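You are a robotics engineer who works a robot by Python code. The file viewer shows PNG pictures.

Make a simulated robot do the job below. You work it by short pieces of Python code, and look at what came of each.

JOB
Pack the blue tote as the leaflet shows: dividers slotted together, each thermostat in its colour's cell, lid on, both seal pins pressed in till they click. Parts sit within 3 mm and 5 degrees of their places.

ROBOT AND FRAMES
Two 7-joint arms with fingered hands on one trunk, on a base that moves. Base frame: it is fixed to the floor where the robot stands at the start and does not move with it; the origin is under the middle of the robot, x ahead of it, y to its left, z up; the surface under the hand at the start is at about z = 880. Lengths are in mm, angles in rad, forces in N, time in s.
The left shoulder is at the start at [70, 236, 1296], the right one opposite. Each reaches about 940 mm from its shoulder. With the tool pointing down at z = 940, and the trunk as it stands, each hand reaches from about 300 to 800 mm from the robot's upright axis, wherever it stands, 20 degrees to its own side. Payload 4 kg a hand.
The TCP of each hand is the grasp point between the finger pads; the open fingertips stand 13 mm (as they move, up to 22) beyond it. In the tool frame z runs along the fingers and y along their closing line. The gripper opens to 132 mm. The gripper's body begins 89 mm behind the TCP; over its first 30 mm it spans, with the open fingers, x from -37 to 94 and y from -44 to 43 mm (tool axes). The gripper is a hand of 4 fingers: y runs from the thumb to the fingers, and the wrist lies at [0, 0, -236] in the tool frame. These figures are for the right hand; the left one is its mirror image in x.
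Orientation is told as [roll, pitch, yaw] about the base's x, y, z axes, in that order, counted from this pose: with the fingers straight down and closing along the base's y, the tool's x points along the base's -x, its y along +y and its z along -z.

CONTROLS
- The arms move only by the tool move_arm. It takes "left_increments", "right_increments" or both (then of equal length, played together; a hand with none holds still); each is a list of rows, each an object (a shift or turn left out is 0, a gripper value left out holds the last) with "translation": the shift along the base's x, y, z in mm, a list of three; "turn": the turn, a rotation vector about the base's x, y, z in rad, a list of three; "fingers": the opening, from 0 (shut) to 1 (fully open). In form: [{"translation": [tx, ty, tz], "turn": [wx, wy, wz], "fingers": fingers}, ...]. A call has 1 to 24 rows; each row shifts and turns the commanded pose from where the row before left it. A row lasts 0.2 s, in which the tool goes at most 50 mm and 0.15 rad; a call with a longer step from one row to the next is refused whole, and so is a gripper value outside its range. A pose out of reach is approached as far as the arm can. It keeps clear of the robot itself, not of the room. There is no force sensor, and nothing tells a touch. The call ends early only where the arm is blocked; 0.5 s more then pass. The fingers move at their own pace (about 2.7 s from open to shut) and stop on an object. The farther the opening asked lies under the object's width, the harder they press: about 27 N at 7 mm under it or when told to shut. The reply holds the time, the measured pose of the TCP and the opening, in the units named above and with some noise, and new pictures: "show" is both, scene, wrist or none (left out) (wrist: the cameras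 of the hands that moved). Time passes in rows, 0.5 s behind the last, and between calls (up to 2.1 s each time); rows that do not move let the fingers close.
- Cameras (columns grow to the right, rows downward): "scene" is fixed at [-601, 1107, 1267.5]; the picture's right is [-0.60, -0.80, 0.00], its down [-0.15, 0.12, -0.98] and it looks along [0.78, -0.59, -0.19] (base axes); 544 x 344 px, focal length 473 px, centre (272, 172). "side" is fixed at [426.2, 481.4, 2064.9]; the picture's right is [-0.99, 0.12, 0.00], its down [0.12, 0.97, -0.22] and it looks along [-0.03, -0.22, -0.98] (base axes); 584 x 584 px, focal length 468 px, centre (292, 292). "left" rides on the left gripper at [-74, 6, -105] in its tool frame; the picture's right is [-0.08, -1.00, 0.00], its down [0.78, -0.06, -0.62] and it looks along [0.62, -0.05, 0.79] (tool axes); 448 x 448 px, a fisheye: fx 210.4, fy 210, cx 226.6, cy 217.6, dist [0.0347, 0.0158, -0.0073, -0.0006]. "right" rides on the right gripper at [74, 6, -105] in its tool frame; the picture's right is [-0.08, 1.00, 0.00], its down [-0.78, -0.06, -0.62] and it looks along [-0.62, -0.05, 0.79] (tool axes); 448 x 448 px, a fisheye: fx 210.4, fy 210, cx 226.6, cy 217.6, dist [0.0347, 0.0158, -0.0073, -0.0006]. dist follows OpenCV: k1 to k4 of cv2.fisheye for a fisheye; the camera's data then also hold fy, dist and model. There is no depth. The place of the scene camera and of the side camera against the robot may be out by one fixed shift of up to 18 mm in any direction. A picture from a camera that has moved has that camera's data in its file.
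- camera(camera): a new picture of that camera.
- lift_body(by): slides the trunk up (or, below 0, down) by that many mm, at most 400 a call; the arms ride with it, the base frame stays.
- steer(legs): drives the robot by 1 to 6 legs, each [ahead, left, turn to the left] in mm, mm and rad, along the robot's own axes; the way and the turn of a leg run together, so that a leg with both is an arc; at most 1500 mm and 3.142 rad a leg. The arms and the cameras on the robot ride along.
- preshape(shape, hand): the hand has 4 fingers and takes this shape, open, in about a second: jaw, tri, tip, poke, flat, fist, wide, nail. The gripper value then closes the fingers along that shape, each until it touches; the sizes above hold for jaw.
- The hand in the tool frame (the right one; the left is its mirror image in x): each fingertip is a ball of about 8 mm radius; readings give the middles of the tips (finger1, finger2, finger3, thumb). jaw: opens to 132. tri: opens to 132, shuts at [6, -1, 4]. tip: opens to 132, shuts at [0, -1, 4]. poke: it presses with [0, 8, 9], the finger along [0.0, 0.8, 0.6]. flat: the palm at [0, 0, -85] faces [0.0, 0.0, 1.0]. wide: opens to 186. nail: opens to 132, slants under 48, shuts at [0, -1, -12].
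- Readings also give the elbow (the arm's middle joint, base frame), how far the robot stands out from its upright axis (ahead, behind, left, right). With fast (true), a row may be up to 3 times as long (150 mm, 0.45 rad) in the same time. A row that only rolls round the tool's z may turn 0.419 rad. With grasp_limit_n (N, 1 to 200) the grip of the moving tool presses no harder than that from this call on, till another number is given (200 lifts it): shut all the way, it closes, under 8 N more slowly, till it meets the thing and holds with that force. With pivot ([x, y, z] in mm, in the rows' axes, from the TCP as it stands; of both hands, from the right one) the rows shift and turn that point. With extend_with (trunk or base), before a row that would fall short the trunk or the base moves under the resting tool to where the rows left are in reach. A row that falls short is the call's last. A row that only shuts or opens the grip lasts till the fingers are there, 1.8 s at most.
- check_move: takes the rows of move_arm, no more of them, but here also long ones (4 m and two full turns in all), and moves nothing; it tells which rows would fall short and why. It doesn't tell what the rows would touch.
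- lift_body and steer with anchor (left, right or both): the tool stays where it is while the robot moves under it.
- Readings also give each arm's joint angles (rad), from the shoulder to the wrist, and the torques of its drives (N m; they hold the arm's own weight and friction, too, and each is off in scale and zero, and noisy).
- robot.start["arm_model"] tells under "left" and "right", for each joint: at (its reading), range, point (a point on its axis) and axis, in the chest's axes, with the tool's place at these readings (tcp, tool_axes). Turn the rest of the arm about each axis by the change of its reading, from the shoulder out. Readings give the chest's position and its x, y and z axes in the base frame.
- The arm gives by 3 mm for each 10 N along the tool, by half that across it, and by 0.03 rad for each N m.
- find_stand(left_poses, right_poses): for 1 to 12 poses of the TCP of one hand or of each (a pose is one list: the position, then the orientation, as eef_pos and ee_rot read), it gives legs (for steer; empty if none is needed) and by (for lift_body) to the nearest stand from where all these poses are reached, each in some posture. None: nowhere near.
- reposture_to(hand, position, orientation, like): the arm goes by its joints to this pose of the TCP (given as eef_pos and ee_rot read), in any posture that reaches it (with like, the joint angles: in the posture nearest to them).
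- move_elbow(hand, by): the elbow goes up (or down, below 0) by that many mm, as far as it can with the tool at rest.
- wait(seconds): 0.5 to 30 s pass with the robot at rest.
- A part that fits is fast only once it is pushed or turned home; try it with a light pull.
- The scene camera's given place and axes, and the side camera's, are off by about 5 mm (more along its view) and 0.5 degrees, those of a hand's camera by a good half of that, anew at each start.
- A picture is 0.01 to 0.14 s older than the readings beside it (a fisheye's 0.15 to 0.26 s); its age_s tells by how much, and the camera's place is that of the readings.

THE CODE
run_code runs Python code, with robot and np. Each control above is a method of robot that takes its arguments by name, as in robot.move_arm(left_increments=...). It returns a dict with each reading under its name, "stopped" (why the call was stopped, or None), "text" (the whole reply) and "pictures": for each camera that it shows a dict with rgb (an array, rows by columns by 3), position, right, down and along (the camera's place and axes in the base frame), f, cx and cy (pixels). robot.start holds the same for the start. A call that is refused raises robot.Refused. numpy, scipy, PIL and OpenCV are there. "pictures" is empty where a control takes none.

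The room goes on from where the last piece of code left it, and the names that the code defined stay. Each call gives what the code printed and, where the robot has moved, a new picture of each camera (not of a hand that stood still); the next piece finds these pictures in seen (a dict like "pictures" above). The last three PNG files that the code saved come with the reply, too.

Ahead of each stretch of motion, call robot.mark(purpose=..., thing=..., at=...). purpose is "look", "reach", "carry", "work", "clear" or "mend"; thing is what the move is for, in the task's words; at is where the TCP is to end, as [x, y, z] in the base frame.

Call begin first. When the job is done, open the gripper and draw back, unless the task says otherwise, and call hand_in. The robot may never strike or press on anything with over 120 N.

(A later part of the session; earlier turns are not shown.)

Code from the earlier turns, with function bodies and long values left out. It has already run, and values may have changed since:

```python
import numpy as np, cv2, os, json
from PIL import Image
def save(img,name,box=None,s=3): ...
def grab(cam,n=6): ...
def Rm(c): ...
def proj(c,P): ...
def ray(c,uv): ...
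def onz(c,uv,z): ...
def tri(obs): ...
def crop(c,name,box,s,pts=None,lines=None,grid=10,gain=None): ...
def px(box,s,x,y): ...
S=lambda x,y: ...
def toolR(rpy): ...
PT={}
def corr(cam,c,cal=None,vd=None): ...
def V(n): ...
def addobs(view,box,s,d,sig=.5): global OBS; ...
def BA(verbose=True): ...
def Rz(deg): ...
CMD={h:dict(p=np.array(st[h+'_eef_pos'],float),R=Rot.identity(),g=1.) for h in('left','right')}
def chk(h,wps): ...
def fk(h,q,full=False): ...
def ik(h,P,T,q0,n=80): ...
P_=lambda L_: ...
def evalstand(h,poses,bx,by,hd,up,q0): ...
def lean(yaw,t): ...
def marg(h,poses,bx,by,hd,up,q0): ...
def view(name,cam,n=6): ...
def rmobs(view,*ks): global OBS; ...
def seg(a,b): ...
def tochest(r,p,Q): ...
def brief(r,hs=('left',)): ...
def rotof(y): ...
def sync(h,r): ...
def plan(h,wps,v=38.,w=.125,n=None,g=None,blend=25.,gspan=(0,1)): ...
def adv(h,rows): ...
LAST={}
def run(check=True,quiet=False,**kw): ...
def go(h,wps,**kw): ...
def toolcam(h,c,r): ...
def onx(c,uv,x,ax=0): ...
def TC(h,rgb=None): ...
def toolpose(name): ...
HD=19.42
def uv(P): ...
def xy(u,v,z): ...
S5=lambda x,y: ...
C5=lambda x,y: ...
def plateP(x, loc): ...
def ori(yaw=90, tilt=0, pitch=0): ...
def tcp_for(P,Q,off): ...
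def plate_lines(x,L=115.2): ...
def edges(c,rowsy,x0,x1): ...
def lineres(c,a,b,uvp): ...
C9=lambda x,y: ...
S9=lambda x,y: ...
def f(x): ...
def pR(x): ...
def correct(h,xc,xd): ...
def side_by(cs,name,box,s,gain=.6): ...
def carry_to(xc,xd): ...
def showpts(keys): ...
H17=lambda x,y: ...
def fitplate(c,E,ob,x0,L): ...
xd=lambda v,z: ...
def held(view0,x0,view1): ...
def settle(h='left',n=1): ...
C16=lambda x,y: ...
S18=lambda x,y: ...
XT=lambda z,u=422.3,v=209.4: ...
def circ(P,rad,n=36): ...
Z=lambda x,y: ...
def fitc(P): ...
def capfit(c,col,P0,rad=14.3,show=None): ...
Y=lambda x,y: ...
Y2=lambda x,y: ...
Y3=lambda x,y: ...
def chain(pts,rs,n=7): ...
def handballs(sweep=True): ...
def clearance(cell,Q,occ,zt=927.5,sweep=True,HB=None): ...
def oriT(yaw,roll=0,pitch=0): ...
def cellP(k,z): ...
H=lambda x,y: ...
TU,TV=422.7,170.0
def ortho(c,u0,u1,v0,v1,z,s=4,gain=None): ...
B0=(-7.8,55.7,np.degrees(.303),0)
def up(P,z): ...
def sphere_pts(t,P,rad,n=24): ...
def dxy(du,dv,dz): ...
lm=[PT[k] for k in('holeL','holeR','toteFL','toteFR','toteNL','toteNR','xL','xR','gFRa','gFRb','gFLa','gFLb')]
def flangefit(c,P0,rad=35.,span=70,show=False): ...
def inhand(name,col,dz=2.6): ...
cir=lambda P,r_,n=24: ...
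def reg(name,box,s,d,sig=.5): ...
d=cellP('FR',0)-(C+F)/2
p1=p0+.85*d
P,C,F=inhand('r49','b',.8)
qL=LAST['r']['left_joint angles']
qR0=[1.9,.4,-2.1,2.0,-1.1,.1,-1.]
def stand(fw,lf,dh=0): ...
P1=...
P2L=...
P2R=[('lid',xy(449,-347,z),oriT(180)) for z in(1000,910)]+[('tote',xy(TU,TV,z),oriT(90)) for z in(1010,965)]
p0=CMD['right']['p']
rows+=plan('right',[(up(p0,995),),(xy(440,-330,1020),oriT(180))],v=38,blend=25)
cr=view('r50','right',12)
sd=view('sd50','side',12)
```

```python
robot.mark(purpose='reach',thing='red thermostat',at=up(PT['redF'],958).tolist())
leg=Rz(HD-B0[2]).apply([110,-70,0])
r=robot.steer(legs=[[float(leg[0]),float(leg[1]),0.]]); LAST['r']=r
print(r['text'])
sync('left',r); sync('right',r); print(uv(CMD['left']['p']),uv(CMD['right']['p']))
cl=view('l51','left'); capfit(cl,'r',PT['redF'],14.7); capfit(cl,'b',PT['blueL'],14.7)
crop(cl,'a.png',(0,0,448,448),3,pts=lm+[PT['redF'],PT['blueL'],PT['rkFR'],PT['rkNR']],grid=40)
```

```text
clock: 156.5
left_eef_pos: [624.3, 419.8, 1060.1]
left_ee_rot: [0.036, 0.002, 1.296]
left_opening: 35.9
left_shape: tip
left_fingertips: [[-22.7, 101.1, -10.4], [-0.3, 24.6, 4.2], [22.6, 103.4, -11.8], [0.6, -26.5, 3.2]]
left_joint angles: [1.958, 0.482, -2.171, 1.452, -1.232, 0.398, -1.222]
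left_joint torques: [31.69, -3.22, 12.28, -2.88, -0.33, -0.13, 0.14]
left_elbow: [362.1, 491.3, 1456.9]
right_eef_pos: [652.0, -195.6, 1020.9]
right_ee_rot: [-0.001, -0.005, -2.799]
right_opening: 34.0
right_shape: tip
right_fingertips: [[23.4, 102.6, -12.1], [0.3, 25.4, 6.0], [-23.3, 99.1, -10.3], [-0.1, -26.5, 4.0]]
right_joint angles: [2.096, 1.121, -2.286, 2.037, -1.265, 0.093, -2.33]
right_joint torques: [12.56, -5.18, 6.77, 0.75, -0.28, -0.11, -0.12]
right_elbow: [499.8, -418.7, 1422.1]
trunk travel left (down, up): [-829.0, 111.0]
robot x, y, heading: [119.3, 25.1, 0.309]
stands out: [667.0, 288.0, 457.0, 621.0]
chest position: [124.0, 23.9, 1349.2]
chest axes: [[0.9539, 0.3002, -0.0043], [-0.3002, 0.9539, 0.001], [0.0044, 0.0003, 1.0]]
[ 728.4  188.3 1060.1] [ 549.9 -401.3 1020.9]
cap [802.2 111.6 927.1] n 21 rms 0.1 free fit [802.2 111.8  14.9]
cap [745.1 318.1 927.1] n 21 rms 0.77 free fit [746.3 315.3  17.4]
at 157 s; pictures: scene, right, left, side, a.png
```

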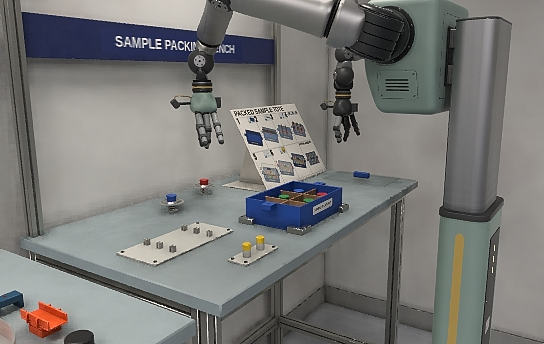

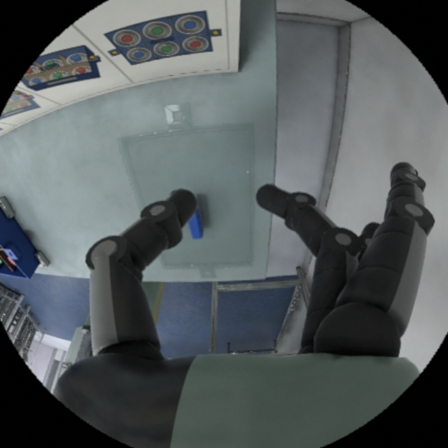

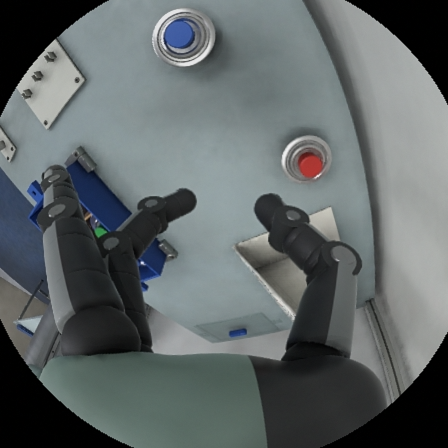

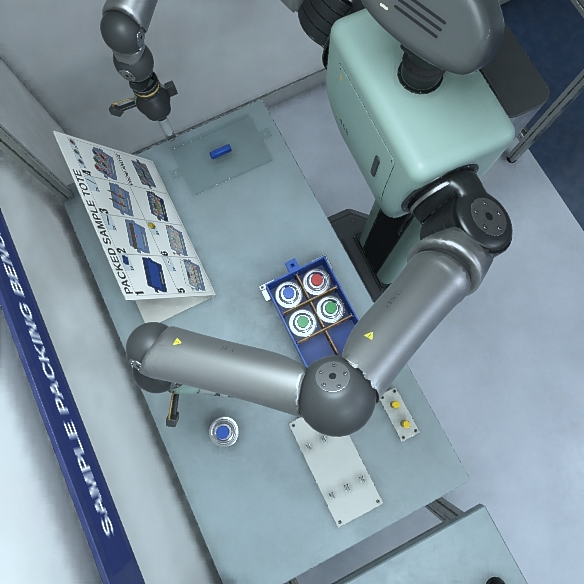

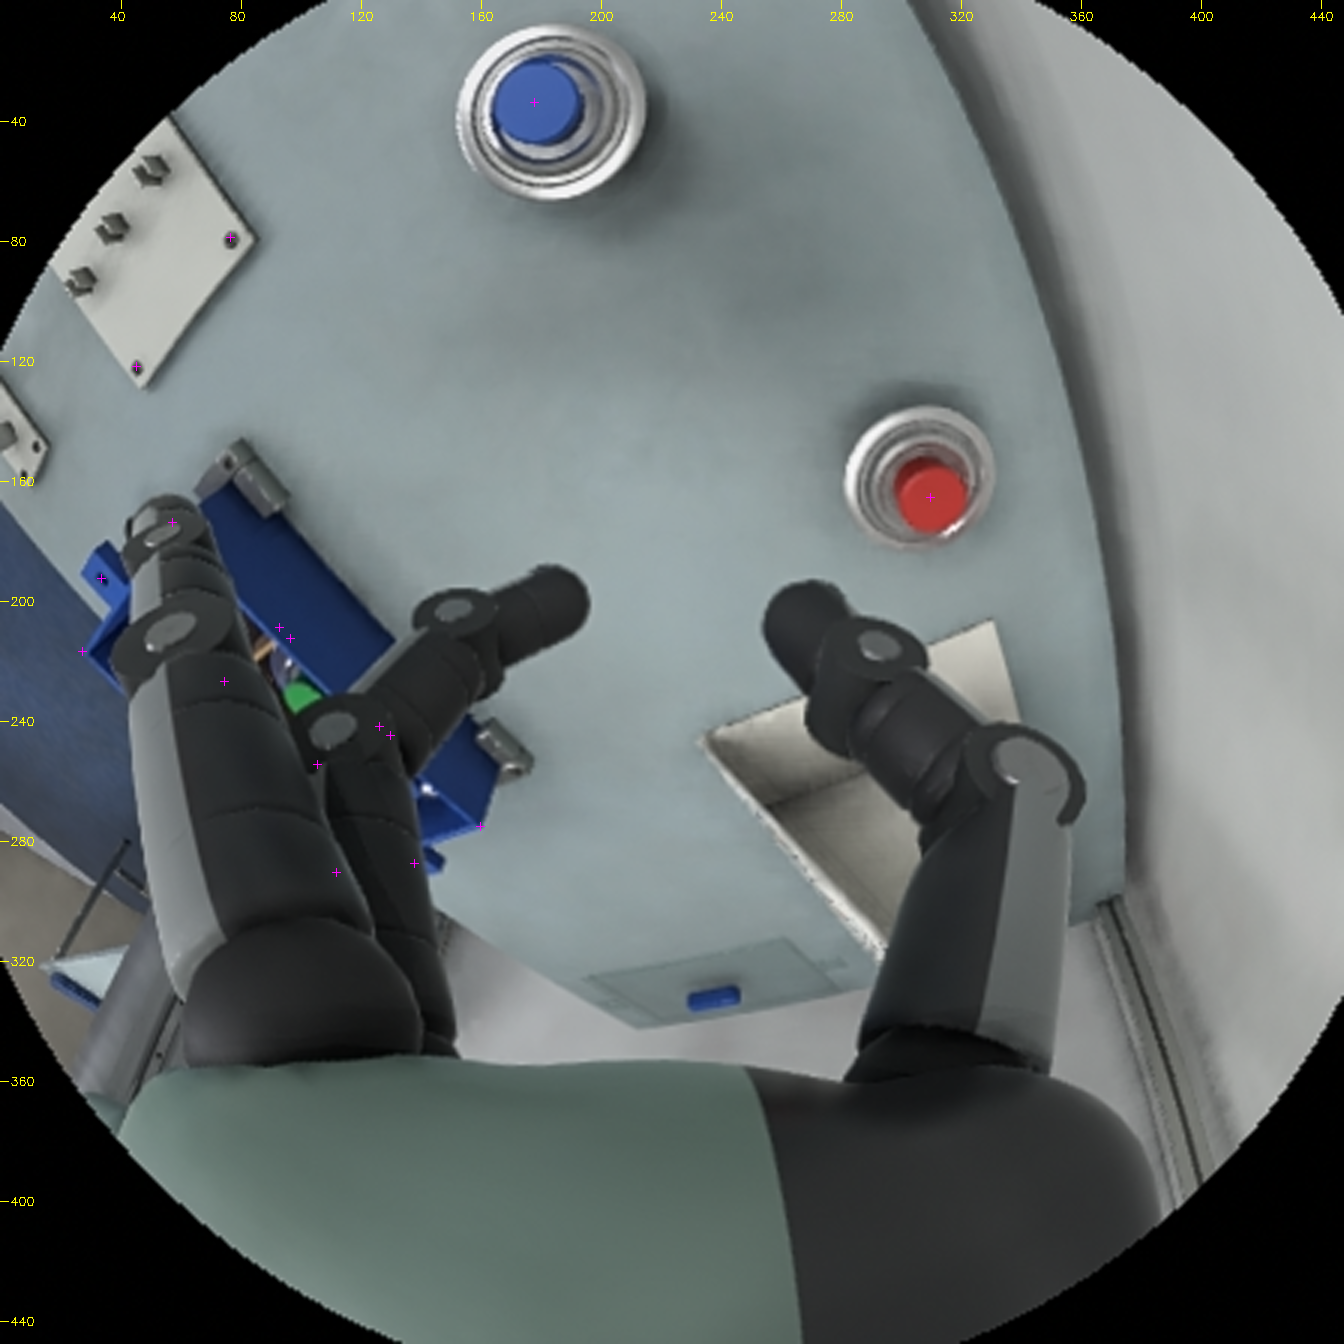

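```python
B1=(119.3,25.1,np.degrees(.309))
QRd=oriT(65,2); PR=xy(802.3,112.8,0)
r=run(left=plan('left',[(up(PR,995),QRd),(up(PR,957),QRd)],g=46/132,blend=25,v=32)+[{},{}])
cl=view('l52','left'); P,C,F=inhand('l52','r',927.1-toolpose('l52')[0][2])
```

```text
left cmd [719.1 373.1 957. ] err [-0.1  1.5  0. ] mrad [ 1.  -0.   2.6] open 45.8 stopped None
t 159.1 stopped None
left [719.0, 374.6, 957.0] [2.01, -0.06, 84.57] open 45.8 q [1.653, 0.098, -2.243, 0.813, -1.143, 0.513, -1.182] 
  tq [35.93, -2.07, 7.67, -3.77, -0.3, -0.07, 0.17] tips [[-22.7, 101.1, -10.4], [0.1, 30.4, 4.9], [22.6, 103.4, -11.8], [0.1, -32.0, 3.1]] chest [123.5, 23.6, 1349.2]
cap [802.2 113.1 927.1] n 21 rms 0.17 free fit [802.1 113.1  14.6]
flange [802.8 111.3 908. ] n 29 rms 0.93 free [803.7 113.2  33.6]
l52 tool [803.7 114.8 958.4] cap-tool [ -1.5  -1.6 -31.3] flange-cap [  0.6  -1.8 -19.1]
at 159 s; pictures: scene, left, side
```

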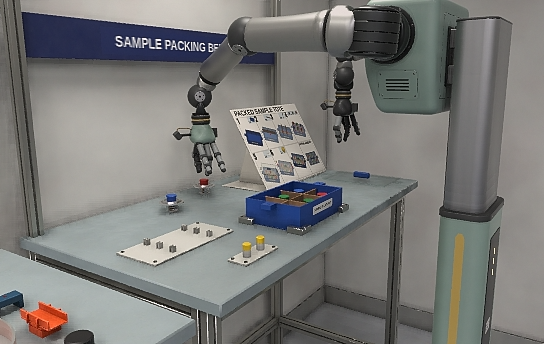

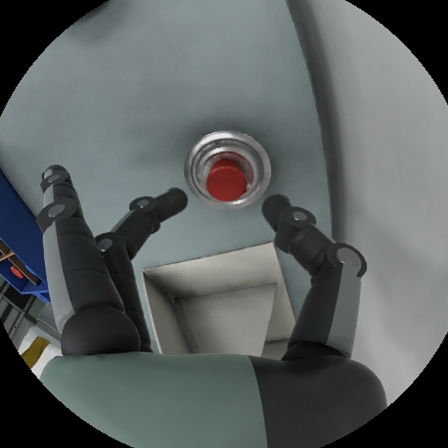

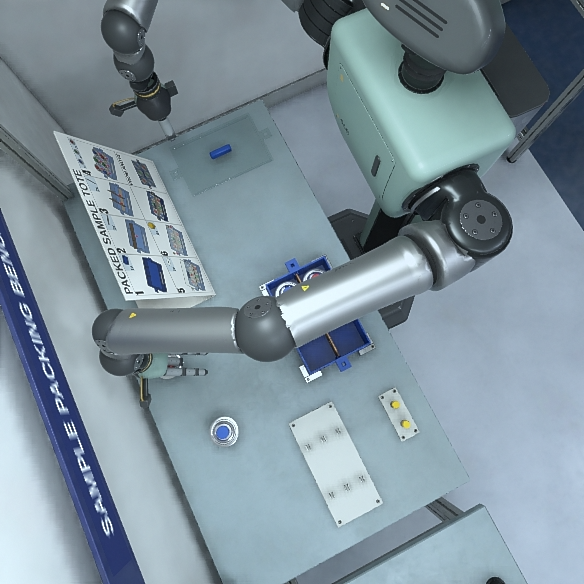

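```python
pl=CMD['left']['p']+dxy(-.7,-.2,924.8-958.2)
robot.mark(purpose='reach',thing='red thermostat',at=pl.tolist())
r=run(left=plan('left',[(pl,)],n=4,g=38/132)+[{},{'fingers':18/132},{},{},{}],grasp_limit_n=12)
cl=view('l53','left'); P,C,F=inhand('l53','r',927.1-toolpose('l53')[0][2])
crop(cl,'a.png',(130,120,320,300),5)
```

```text
left cmd [718.6 372.7 923.6] err [0.2 1.6 1.3] mrad [ 2.  -0.1  2.6] open 26.8 stopped None
t 162.0 stopped None
left [718.8, 374.3, 924.9] [2.01, -0.11, 84.57] open 26.8 q [1.567, 0.068, -2.224, 0.712, -1.14, 0.485, -1.229] 
  tq [33.85, -2.66, 6.46, -3.5, -0.29, -0.01, 0.11] tips [[-22.9, 88.4, -2.6], [0.3, 19.5, 3.5], [23.2, 89.1, -2.3], [-0.7, -22.2, 2.9]] chest [123.3, 24.5, 1350.9]
cap [802.7 112.1 927.1] n 21 rms 0.22 free fit [802.4 111.5  14.1]
flange [803.3 110.9 908. ] n 29 rms 0.64 free [803.7 111.7  34.3]
l53 tool [804.2 114.2 925.5] cap-tool [-1.5 -2.1  1.6] flange-cap [  0.6  -1.3 -19.1]
at 162 s; pictures: scene, left, side, a.png
```

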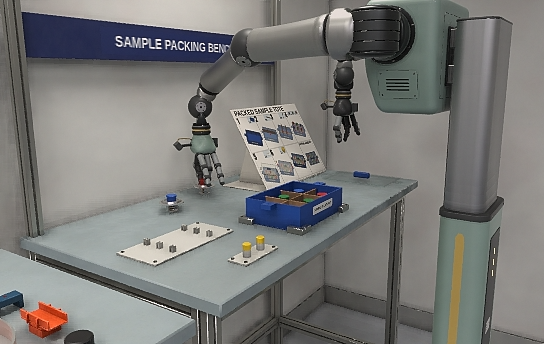

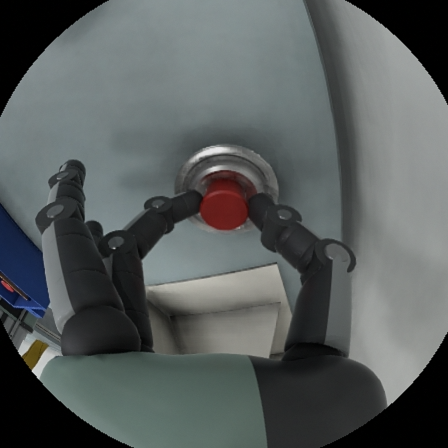

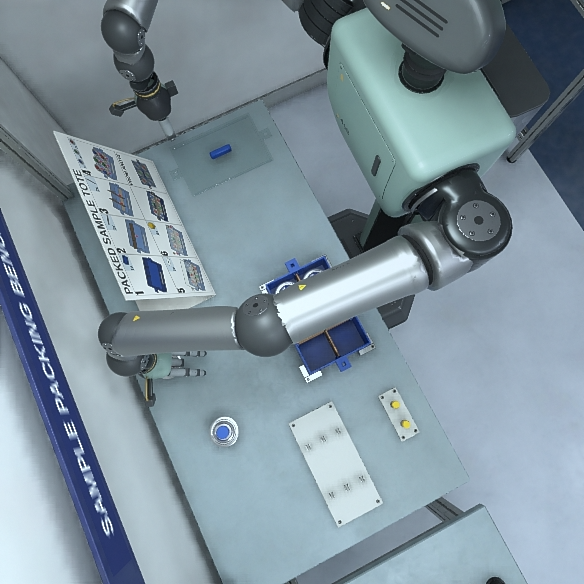

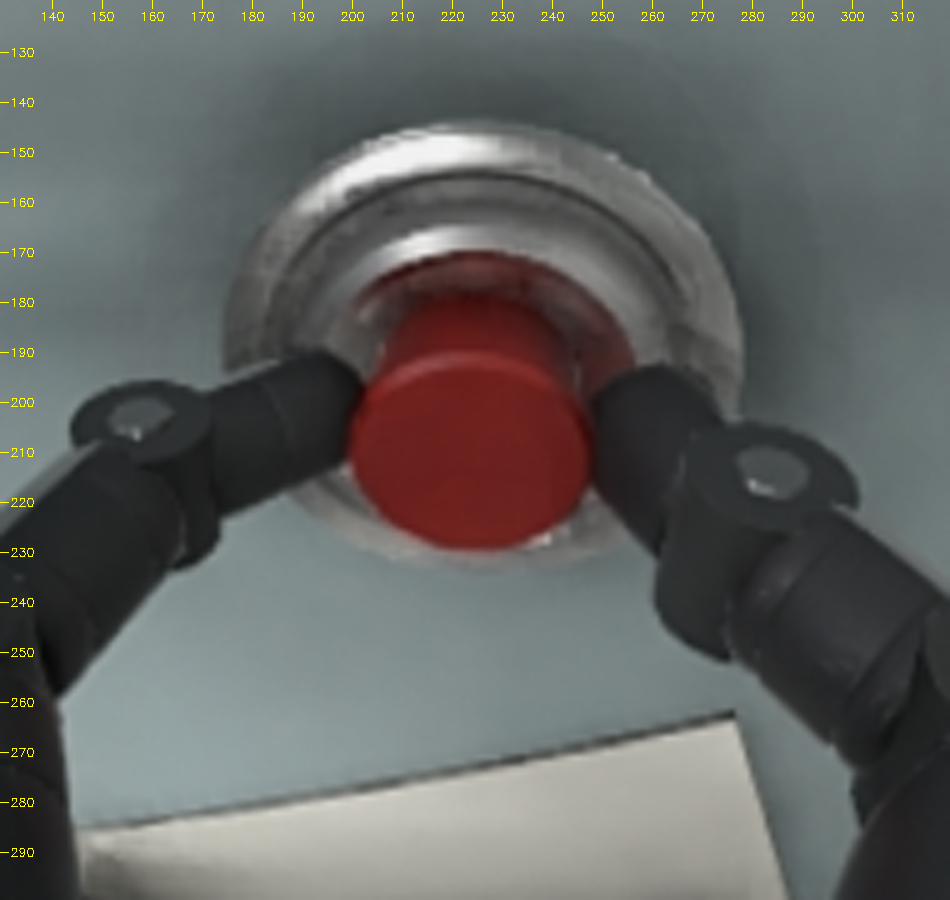

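```python
QF=oriT(-45,2)
robot.mark(purpose='carry',thing='red thermostat',at=cellP('FL',930).tolist())
q0=CMD['left']['p']; tgt=cellP('FL',986)+dxy(-.5,-2.4,0)
rows=[{'translation':[0,0,4]},{'translation':[0,0,10]}]; CMD['left']['p']=q0+[0,0,14]
rows+=plan('left',[(up(q0,962),),(xy(715,160,1000),oriT(45,2)),(xy(520,228,1004),oriT(-32,2)),(up(tgt,1000),QF),(tgt,)],v=34,w=.135,blend=20); CMD['left']['p']=q0
r=run(left=rows+[{},{}])
cl=view('l54','left'); P,C,F=inhand('l54','r',2.)
crop(cl,'a.png',(60,60,420,400),4,pts=lm,grid=20)
```

```text
left cmd [353.1 385.4 986. ] err [-0.2  0.9  0.5] mrad [3.2 1.8 1.5] open 24.8 stopped None
t 167.2 stopped None
left [352.9, 386.3, 986.5] [2.12, 0.17, -25.5] open 24.8 q [1.97, 1.026, -2.26, 2.482, -1.22, -0.168, -2.529] 
  tq [17.35, -5.85, 10.4, -0.59, -0.19, -0.07, 0.16] tips [[-22.4, 78.0, 3.2], [0.1, 20.4, 4.9], [22.9, 78.9, 4.1], [0.5, -21.1, 2.9]] chest [121.9, 25.0, 1347.1]
cap [460.2 248.8 989.7] n 21 rms 0.23 free fit [459.7 249.2  14.2]
flange [459.7 249.2 970.6] n 29 rms 0.27 free [459.6 249.3  35.1]
l54 tool [461.  246.7 987.7] cap-tool [-0.9  2.1  2. ] flange-cap [ -0.5   0.4 -19.1]
at 167 s; pictures: scene, left, side, a.png
```

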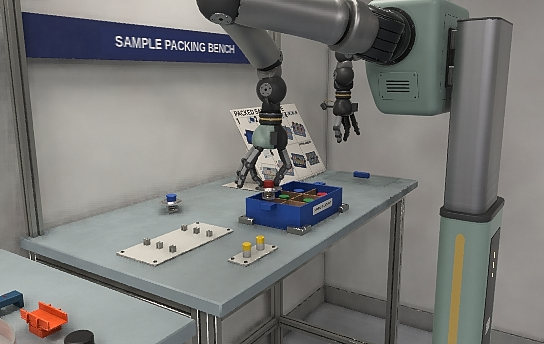

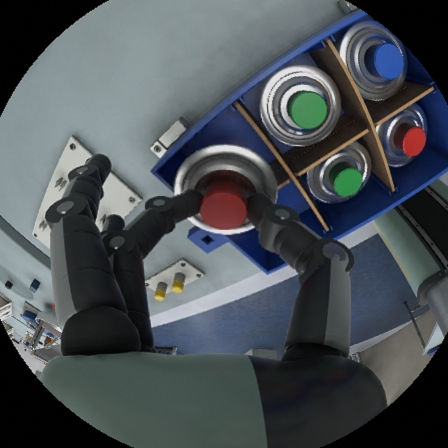

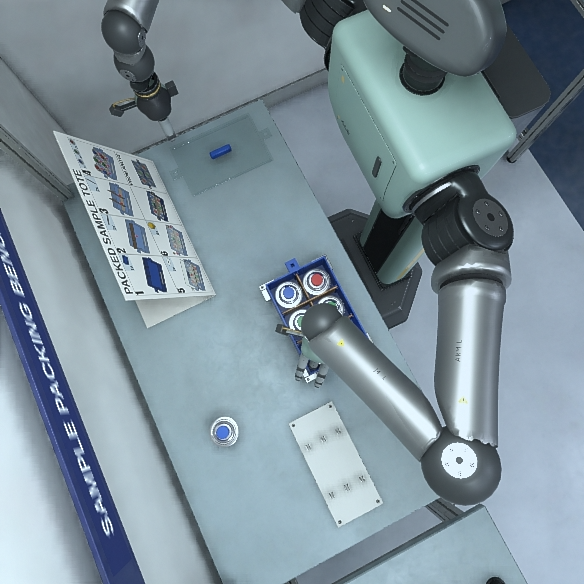

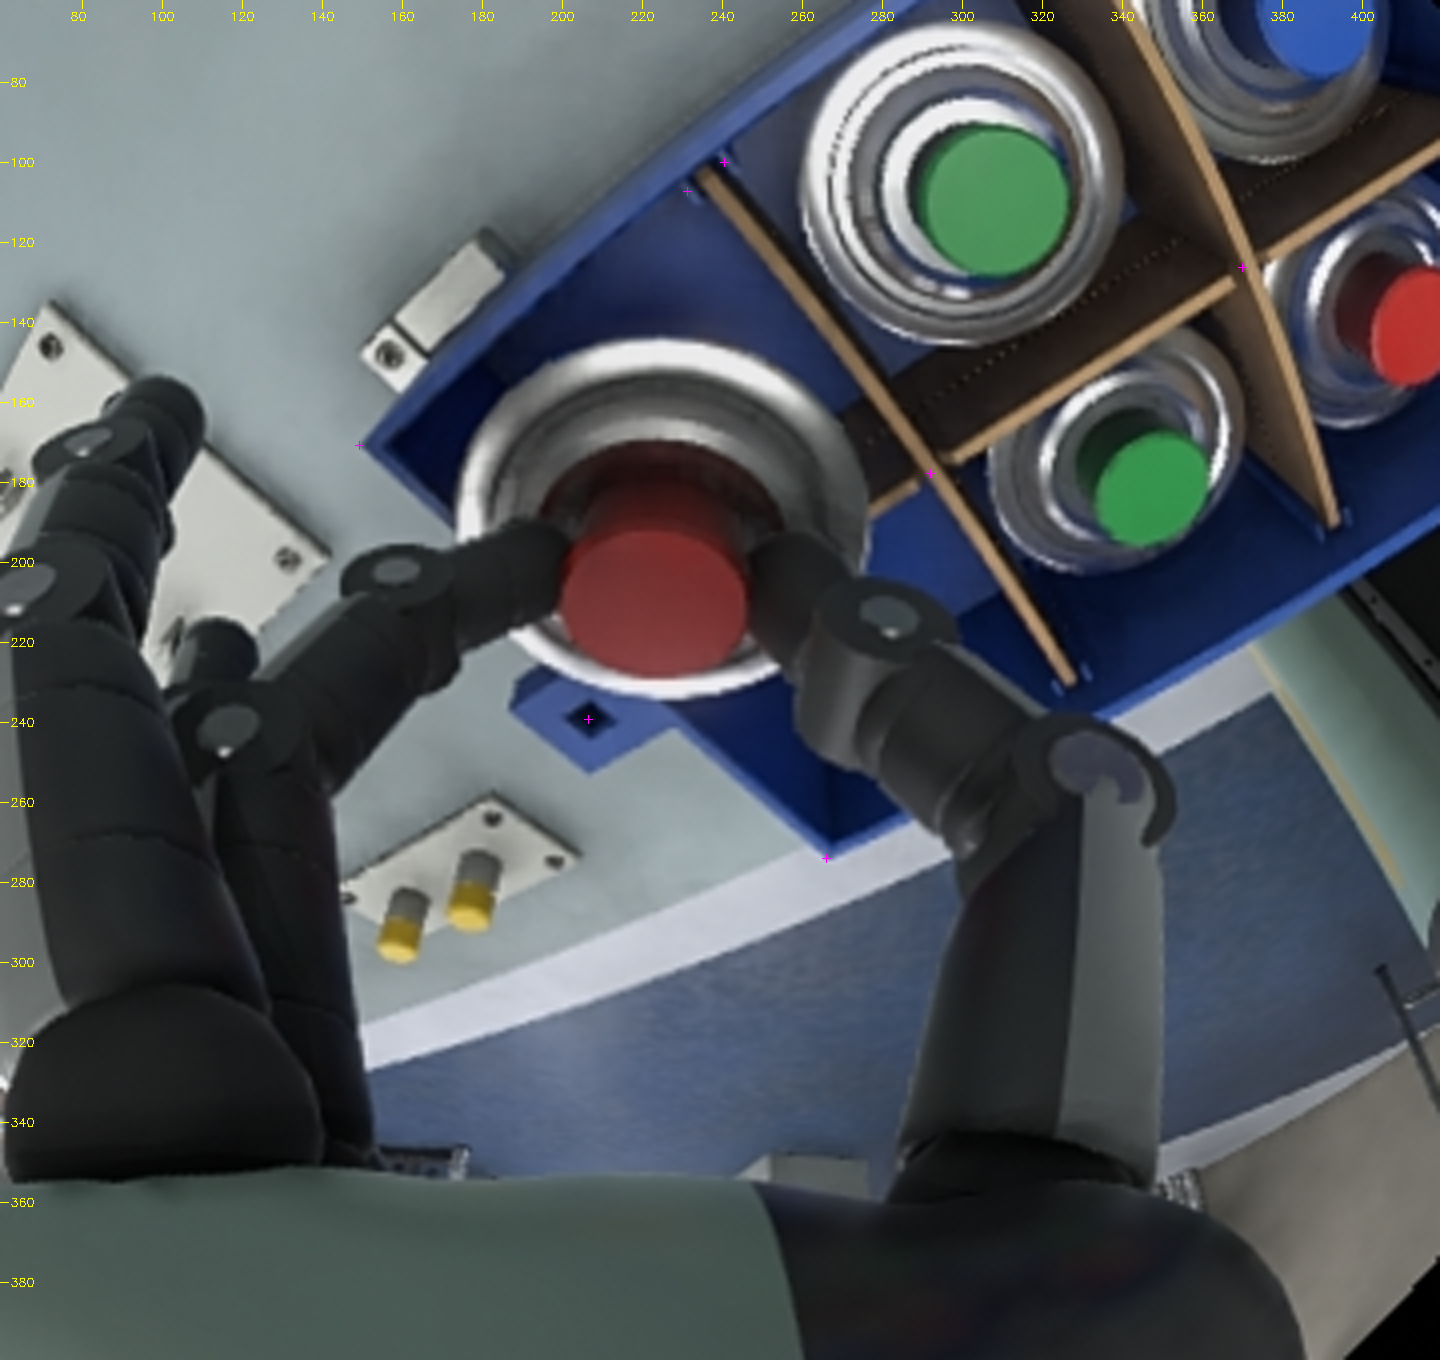

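```python
reg('l54',(60,60,420,400),4,{'holeL':(590,719),'toteNL':(832,857),'toteFL':(361,445),'xL':(934,472),'xR':(1249,268),'clFL':(390,354),'rkNR':(288,559),'rkFR':(51,345)})
P,C,F=inhand('l54','r',2.); cl=V('l54')
for k,col in(('NR','r'),('NM','g'),('FM','g'),('FR','b')): capfit(cl,col,cellP(k,931.3),14.7)
d=cellP('FL',0)-(C+F)/2; d[2]=0; print('corr',uv(d)); assert np.linalg.norm(d)<4
p0=CMD['left']['p']; p1=p0+.85*d
rows=plan('left',[(up(p1,975),),(up(p1,932),)],n=5,blend=5)+[{'translation':[0,0,-3]},{'translation':[0,0,-2.2]},{},{}]
r=run(left=rows)
cl=view('l55','left'); P,C,F=inhand('l55','r',2.)
crop(cl,'a.png',(60,40,440,380),3,pts=lm,grid=20)
```

```text
l54 [-0.   0.7 -0.6  2.3  0.6  1.1] res [ 0.3 -0.2 -0.7  0.2  0.2 -0.5  0.4  0.1 -0.2 -0.3 -0.3  0.7  0.2 -0.1
 -0.1  0.3]
cap [460.3 249.7 989.2] n 21 rms 0.23 free fit [459.9 250.1  14.2]
flange [459.9 250.1 970.1] n 29 rms 0.28 free [459.8 250.2  35.1]
l54 tool [461.2 247.6 987.2] cap-tool [-0.9  2.1  2. ] flange-cap [ -0.4   0.4 -19.1]
cap [383.1  91.6 931.3] n 21 rms 0.19 free fit [382.6  91.2  14.2]
cap [384.6 169.9 931.3] n 21 rms 0.13 free fit [384.2 169.8  14.3]
cap [461.6 170.2 931.3] n 21 rms 0.24 free fit [461.  169.9  14.2]
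cap [460.8  90.7 931.3] n 21 rms 0.18 free fit [460.8  90.6  14.6]
corr [ 1.6 -1.4  0. ]
left cmd [354.8 384.7 926.8] err [0.8 2.  1.8] mrad [3.7 0.5 2.5] open 25.1 stopped None
t 169.1 stopped None
left [355.6, 386.7, 928.6] [2.18, 0.11, -25.44] open 25.1 q [1.679, 1.028, -2.166, 2.367, -1.185, -0.344, -2.627] 
  tq [17.11, -2.9, 8.8, 0.51, -0.11, -0.07, 0.16] tips [[-22.4, 78.0, 3.2], [0.1, 20.4, 4.9], [22.9, 78.9, 4.1], [0.5, -21.1, 2.9]] chest [120.5, 24.6, 1351.1]
cap [462.1 247.6 932. ] n 21 rms 0.17 free fit [462.3 247.5  14.9]
flange [460.1 246.3 912.9] n 29 rms 0.81 free [459.  247.3  36.2]
l55 tool [463.1 245.5 930. ] cap-tool [-0.9  2.2  2. ] flange-cap [ -2.1  -1.3 -19.1]
at 169 s; pictures: scene, left, side, a.png
```

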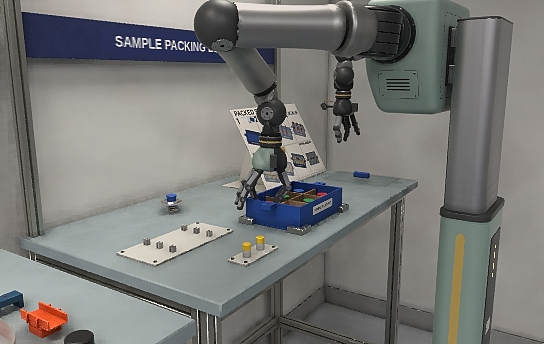

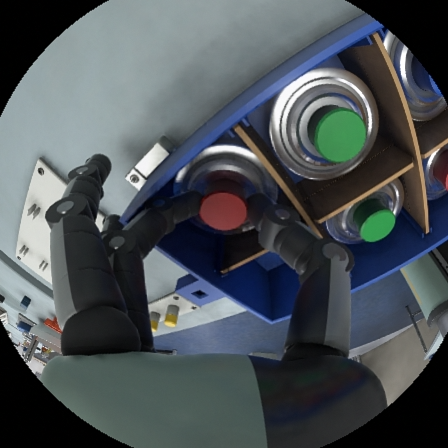

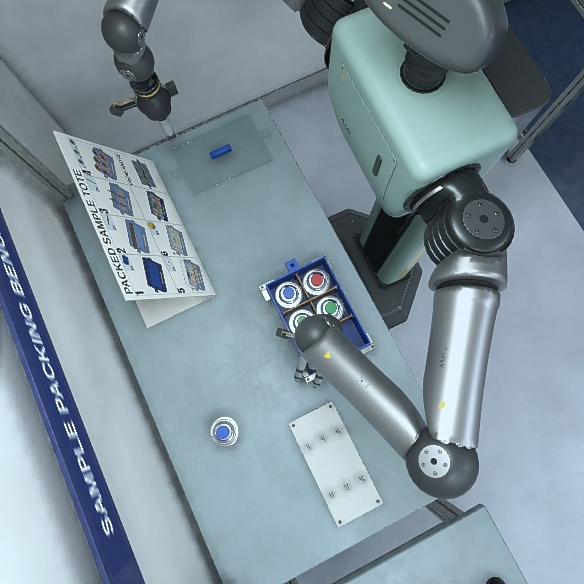

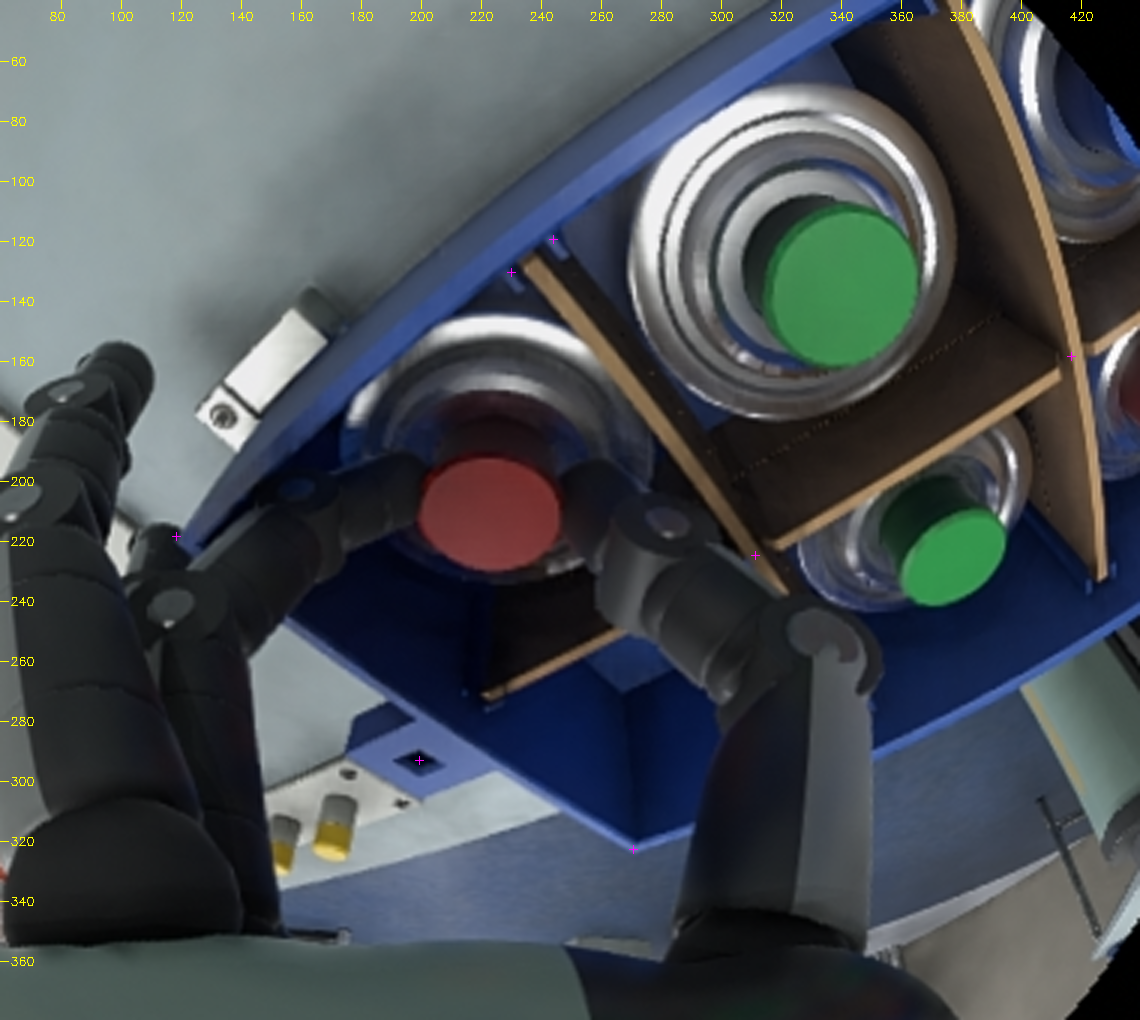

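```python
robot.mark(purpose='clear',thing='red thermostat',at=cellP('FL',985).tolist())
r=run(left=[{'translation':[0,0,1.]},{'fingers':35/132}],quiet=True)
QB=oriT(45,2); PB=xy(744.8,317.6,0)
robot.mark(purpose='reach',thing='blue thermostat',at=up(PB,958).tolist())
p0=CMD['left']['p']
rows=[{'translation':[0,0,5]},{'translation':[0,0,12]}]; CMD['left']['p']=p0+[0,0,17]
rows+=plan('left',[(up(p0,985),),(up(PB,990),QB),(up(PB,957),QB)],v=36,w=.135,blend=18,g=46/132,gspan=(.35,1)); CMD['left']['p']=p0
r=run(left=rows+[{},{}])
cl=view('l56','left'); P,C,F=inhand('l56','b',927.1-toolpose('l56')[0][2])
```

```text
left cmd [354.8 384.7 927.8] err [-0.6  1.5  0.3] mrad [2.8 0.9 3.5] open 34.7 stopped None
left cmd [596.8 547.2 957. ] err [-0.8  1.3  0.5] mrad [2.7 1.  0.7] open 44.5 stopped None
t 174.3 stopped None
left [596.0, 548.5, 957.5] [2.12, -0.11, 64.46] open 44.5 q [1.674, 0.668, -2.065, 1.216, -1.225, 0.211, -1.759] 
  tq [30.54, -3.02, 11.51, -2.1, -0.19, -0.16, 0.09] tips [[-23.1, 102.8, -11.9], [-0.4, 31.0, 6.1], [23.3, 102.8, -12.9], [-0.2, -32.6, 4.2]] chest [122.0, 25.1, 1352.5]
cap [744.8 316.1 927.1] n 21 rms 0.36 free fit [745.7 317.   15.7]
flange [745.1 316.3 908. ] n 29 rms 0.78 free [744.9 316.2  35.2]
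l56 tool [744.6 318.3 959.2] cap-tool [  0.2  -2.2 -32.1] flange-cap [  0.3   0.2 -19.1]
at 174 s; pictures: scene, left, side
```

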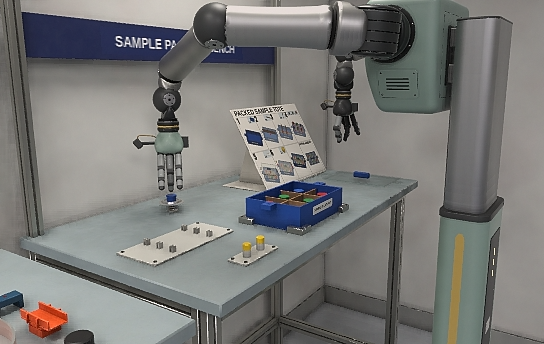

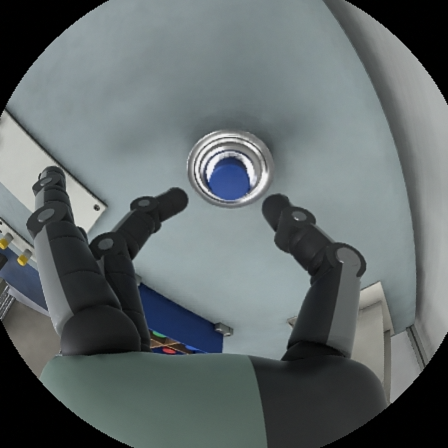

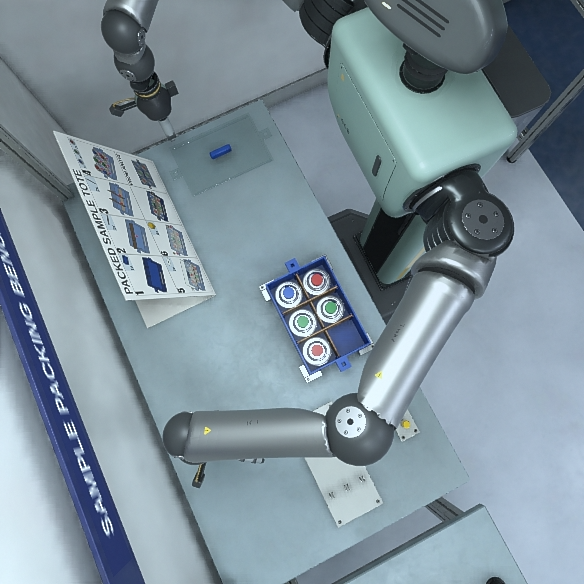

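```python
pl=CMD['left']['p']+dxy(1.2,-1.1,924.8-959.0)
robot.mark(purpose='reach',thing='blue thermostat',at=pl.tolist())
r=run(left=plan('left',[(pl,)],n=4,g=38/132)+[{},{'fingers':18/132},{},{},{}],grasp_limit_n=12)
cl=view('l57','left'); P,C,F=inhand('l57','b',927.1-toolpose('l57')[0][2])
crop(cl,'a.png',(130,120,320,300),5)
S2=stand(-25,-20,5)
print(marg('left',P2L,*S2,55,qL),marg('right',P2R,*S2,55,qR0))
```

```text
left cmd [598.3 546.5 922.8] err [-0.6  0.6  0.8] mrad [ 1.8  3.7 -0.3] open 30.1 stopped None
t 177.1 stopped None
left [597.7, 547.1, 923.6] [2.23, 0.0, 64.4] open 30.1 q [1.606, 0.639, -2.072, 1.159, -1.171, 0.201, -1.77] 
  tq [29.53, -2.64, 10.57, -1.82, -0.04, -0.06, 0.12] tips [[-23.0, 93.4, -5.2], [0.0, 21.8, 4.9], [22.4, 96.3, -6.0], [0.8, -23.3, 3.3]] chest [122.0, 24.9, 1352.5]
cap [745.8 316.5 927.1] n 21 rms 0.24 free fit [745.3 316.   14.1]
flange [745.5 315.9 908. ] n 28 rms 0.81 free [745.1 315.5  35.4]
l57 tool [746.1 316.4 923.9] cap-tool [-0.3  0.   3.2] flange-cap [ -0.3  -0.6 -19.1]
[0.31, 0.36, 0.12, 0.32, 0.08, 0.31, 0.3, 0.4] [0.18, 0.35, 0.23, 0.22]
at 177 s; pictures: scene, left, side, a.png
```

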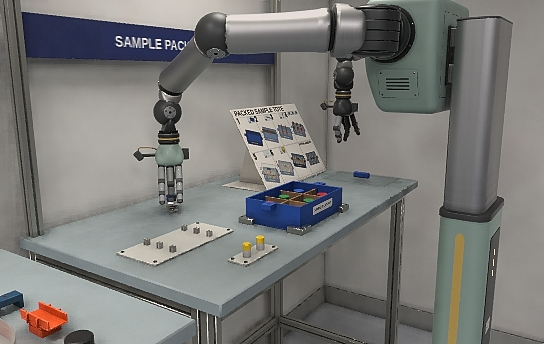

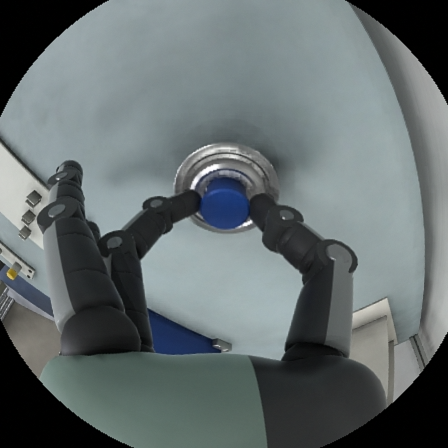

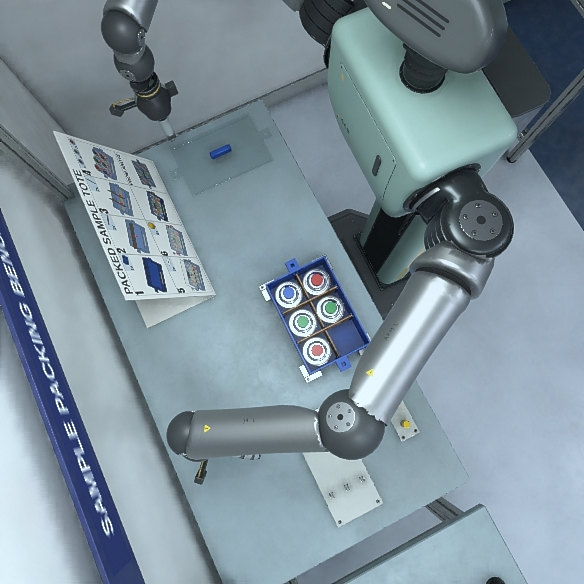

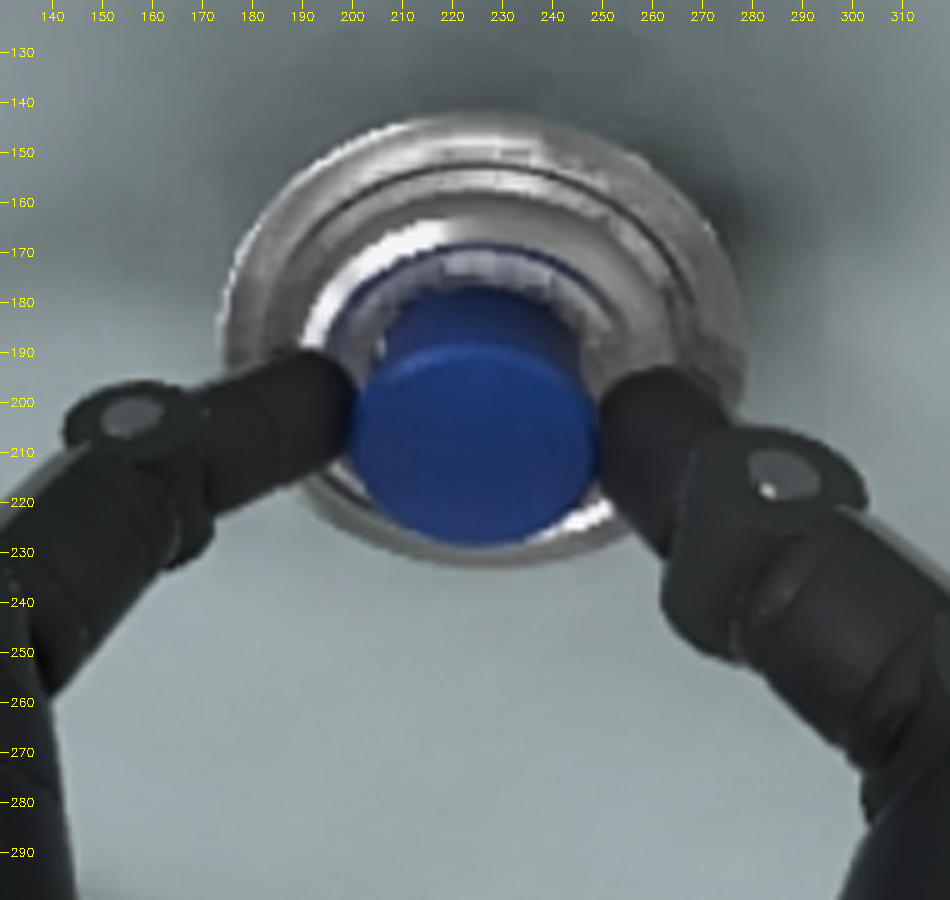

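```python
robot.mark(purpose='carry',thing='blue thermostat',at=cellP('NL',930).tolist())
q0=CMD['left']['p']
rows=[{},{},{},{'translation':[0,0,3]},{'translation':[0,0,9]}]; CMD['left']['p']=q0+[0,0,12]
rows+=plan('left',[(up(q0,965),),(xy(690,240,1004),oriT(41,2))],v=32,blend=20); CMD['left']['p']=q0
r=run(left=rows+[{}])
cl=view('l58','left'); P,C,F=inhand('l58','b',2.6)
```

```text
left cmd [ 570.9  455.8 1004. ] err [-0.8 -0.1  0.5] mrad [0.7 3.2 1.5] open 25.2 stopped None
t 179.9 stopped None
left [570.1, 455.7, 1004.5] [2.18, 0.06, 60.5] open 25.2 q [1.813, 0.693, -2.051, 1.597, -1.278, 0.18, -1.508] 
  tq [29.0, -4.24, 13.25, -2.17, -0.33, 0.01, 0.09] tips [[-23.4, 78.3, 3.2], [0.4, 20.8, 5.0], [23.3, 78.3, 2.6], [-0.2, -21.4, 3.7]] chest [123.1, 25.0, 1347.8]
cap [ 690.8  242.5 1007. ] n 21 rms 0.27 free fit [690.2 241.9  14.1]
flange [689.9 240.8 987.9] n 29 rms 1.03 free [689.1 240.1  35.6]
l58 tool [ 691.2  242.  1004.4] cap-tool [-0.4  0.5  2.6] flange-cap [ -0.9  -1.7 -19.1]
at 180 s; pictures: scene, left, side
```

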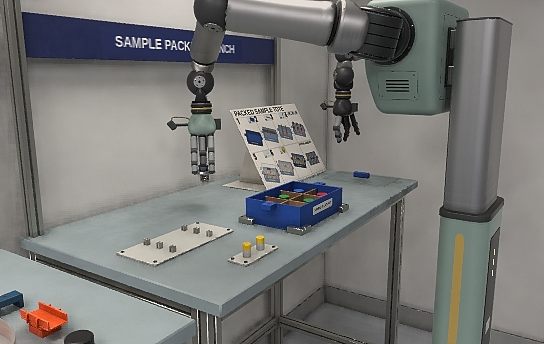

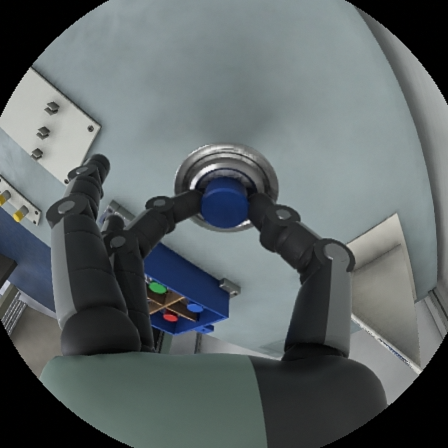

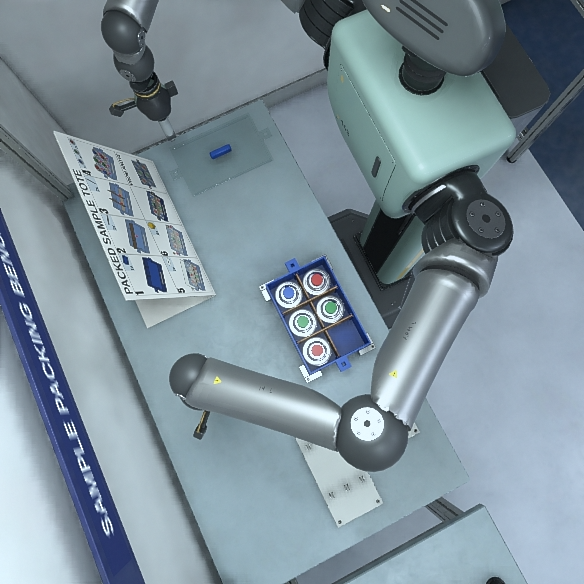

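```python
th=S2[2]-B1[2]
leg=Rz(-(B1[2]+th/2)).apply([S2[0]-B1[0],S2[1]-B1[1],0]); print(leg,th)
r=robot.steer(legs=[[float(leg[0]),float(leg[1]),float(np.radians(th))]]); LAST['r']=r
print(r['stopped'],r['robot x, y, heading'],S2); brief(r,('left','right'))
sync('left',r); sync('right',r); print(uv(CMD['left']['p']),uv(CMD['right']['p']))
assert r['stopped'] is None and r['left_opening']>22
B2=(r['robot x, y, heading'][0],r['robot x, y, heading'][1],np.degrees(r['robot x, y, heading'][2]))
QF=oriT(45,2); tgt=cellP('NL',985)+dxy(.3,-.3,0)
r=run(left=plan('left',[(up(tgt,1004),QF),(tgt,)],v=32,blend=16)+[{},{}])
cl=view('l59','left'); P,C,F=inhand('l59','b',2.6)
crop(cl,'a.png',(60,40,440,380),4,pts=lm,grid=20)
```

```text
[-134.1   52.6    0. ] 4.656225322921504
None [-31.1, 29.6, 0.383] (np.float64(-24.727859190243066), np.float64(28.525607950953102), np.float64(22.36062119246394))
t 181.8 stopped None
left [391.0, 496.1, 1003.6] [2.01, 0.17, 65.15] open 25.2 q [1.813, 0.693, -2.053, 1.595, -1.278, 0.182, -1.51] 
  tq [29.02, -4.11, 12.92, -2.19, -0.19, 0.05, 0.08] tips [[-23.4, 78.3, 3.2], [0.4, 20.8, 5.0], [23.3, 78.3, 2.6], [-0.2, -21.4, 3.7]] chest [-21.6, 30.4, 1348.6]
right [524.7, -144.5, 1021.5] [0.11, -0.29, -155.67] open 34.0 q [2.098, 1.119, -2.281, 2.035, -1.271, 0.096, -2.33] 
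  tq [11.43, -5.81, 6.69, -0.28, -0.22, 0.06, -0.16] tips [[23.4, 102.6, -12.1], [0.3, 25.4, 6.0], [-23.3, 99.1, -10.3], [-0.1, -26.5, 4.0]] chest [-21.6, 30.4, 1348.6]
[ 533.7  337.9 1003.6] [ 446.8 -310.7 1021.5]
left cmd [279.6 361.8 985. ] err [-0.8  0.   1.4] mrad [-1.8  5.4  1.7] open 25.2 stopped None
t 184.4 stopped None
left [278.8, 361.8, 986.4] [2.23, 0.23, 64.52] open 25.2 q [1.817, 0.71, -2.056, 2.187, -1.23, -0.01, -0.974] 
  tq [24.75, -2.99, 11.67, -0.58, -0.3, -0.04, 0.12] tips [[-23.4, 78.3, 3.2], [0.4, 20.8, 5.0], [23.3, 78.3, 2.6], [-0.2, -21.4, 3.7]] chest [-19.9, 30.4, 1349.8]
cap [386.8 249.4 987.7] n 21 rms 0.21 free fit [386.4 248.9  14.2]
flange [385.9 248.7 968.6] n 29 rms 0.3 free [385.7 248.5  35.3]
l59 tool [387.1 248.9 985.1] cap-tool [-0.3  0.5  2.6] flange-cap [ -0.9  -0.6 -19.1]
at 184 s; pictures: scene, right, left, side, a.png
```

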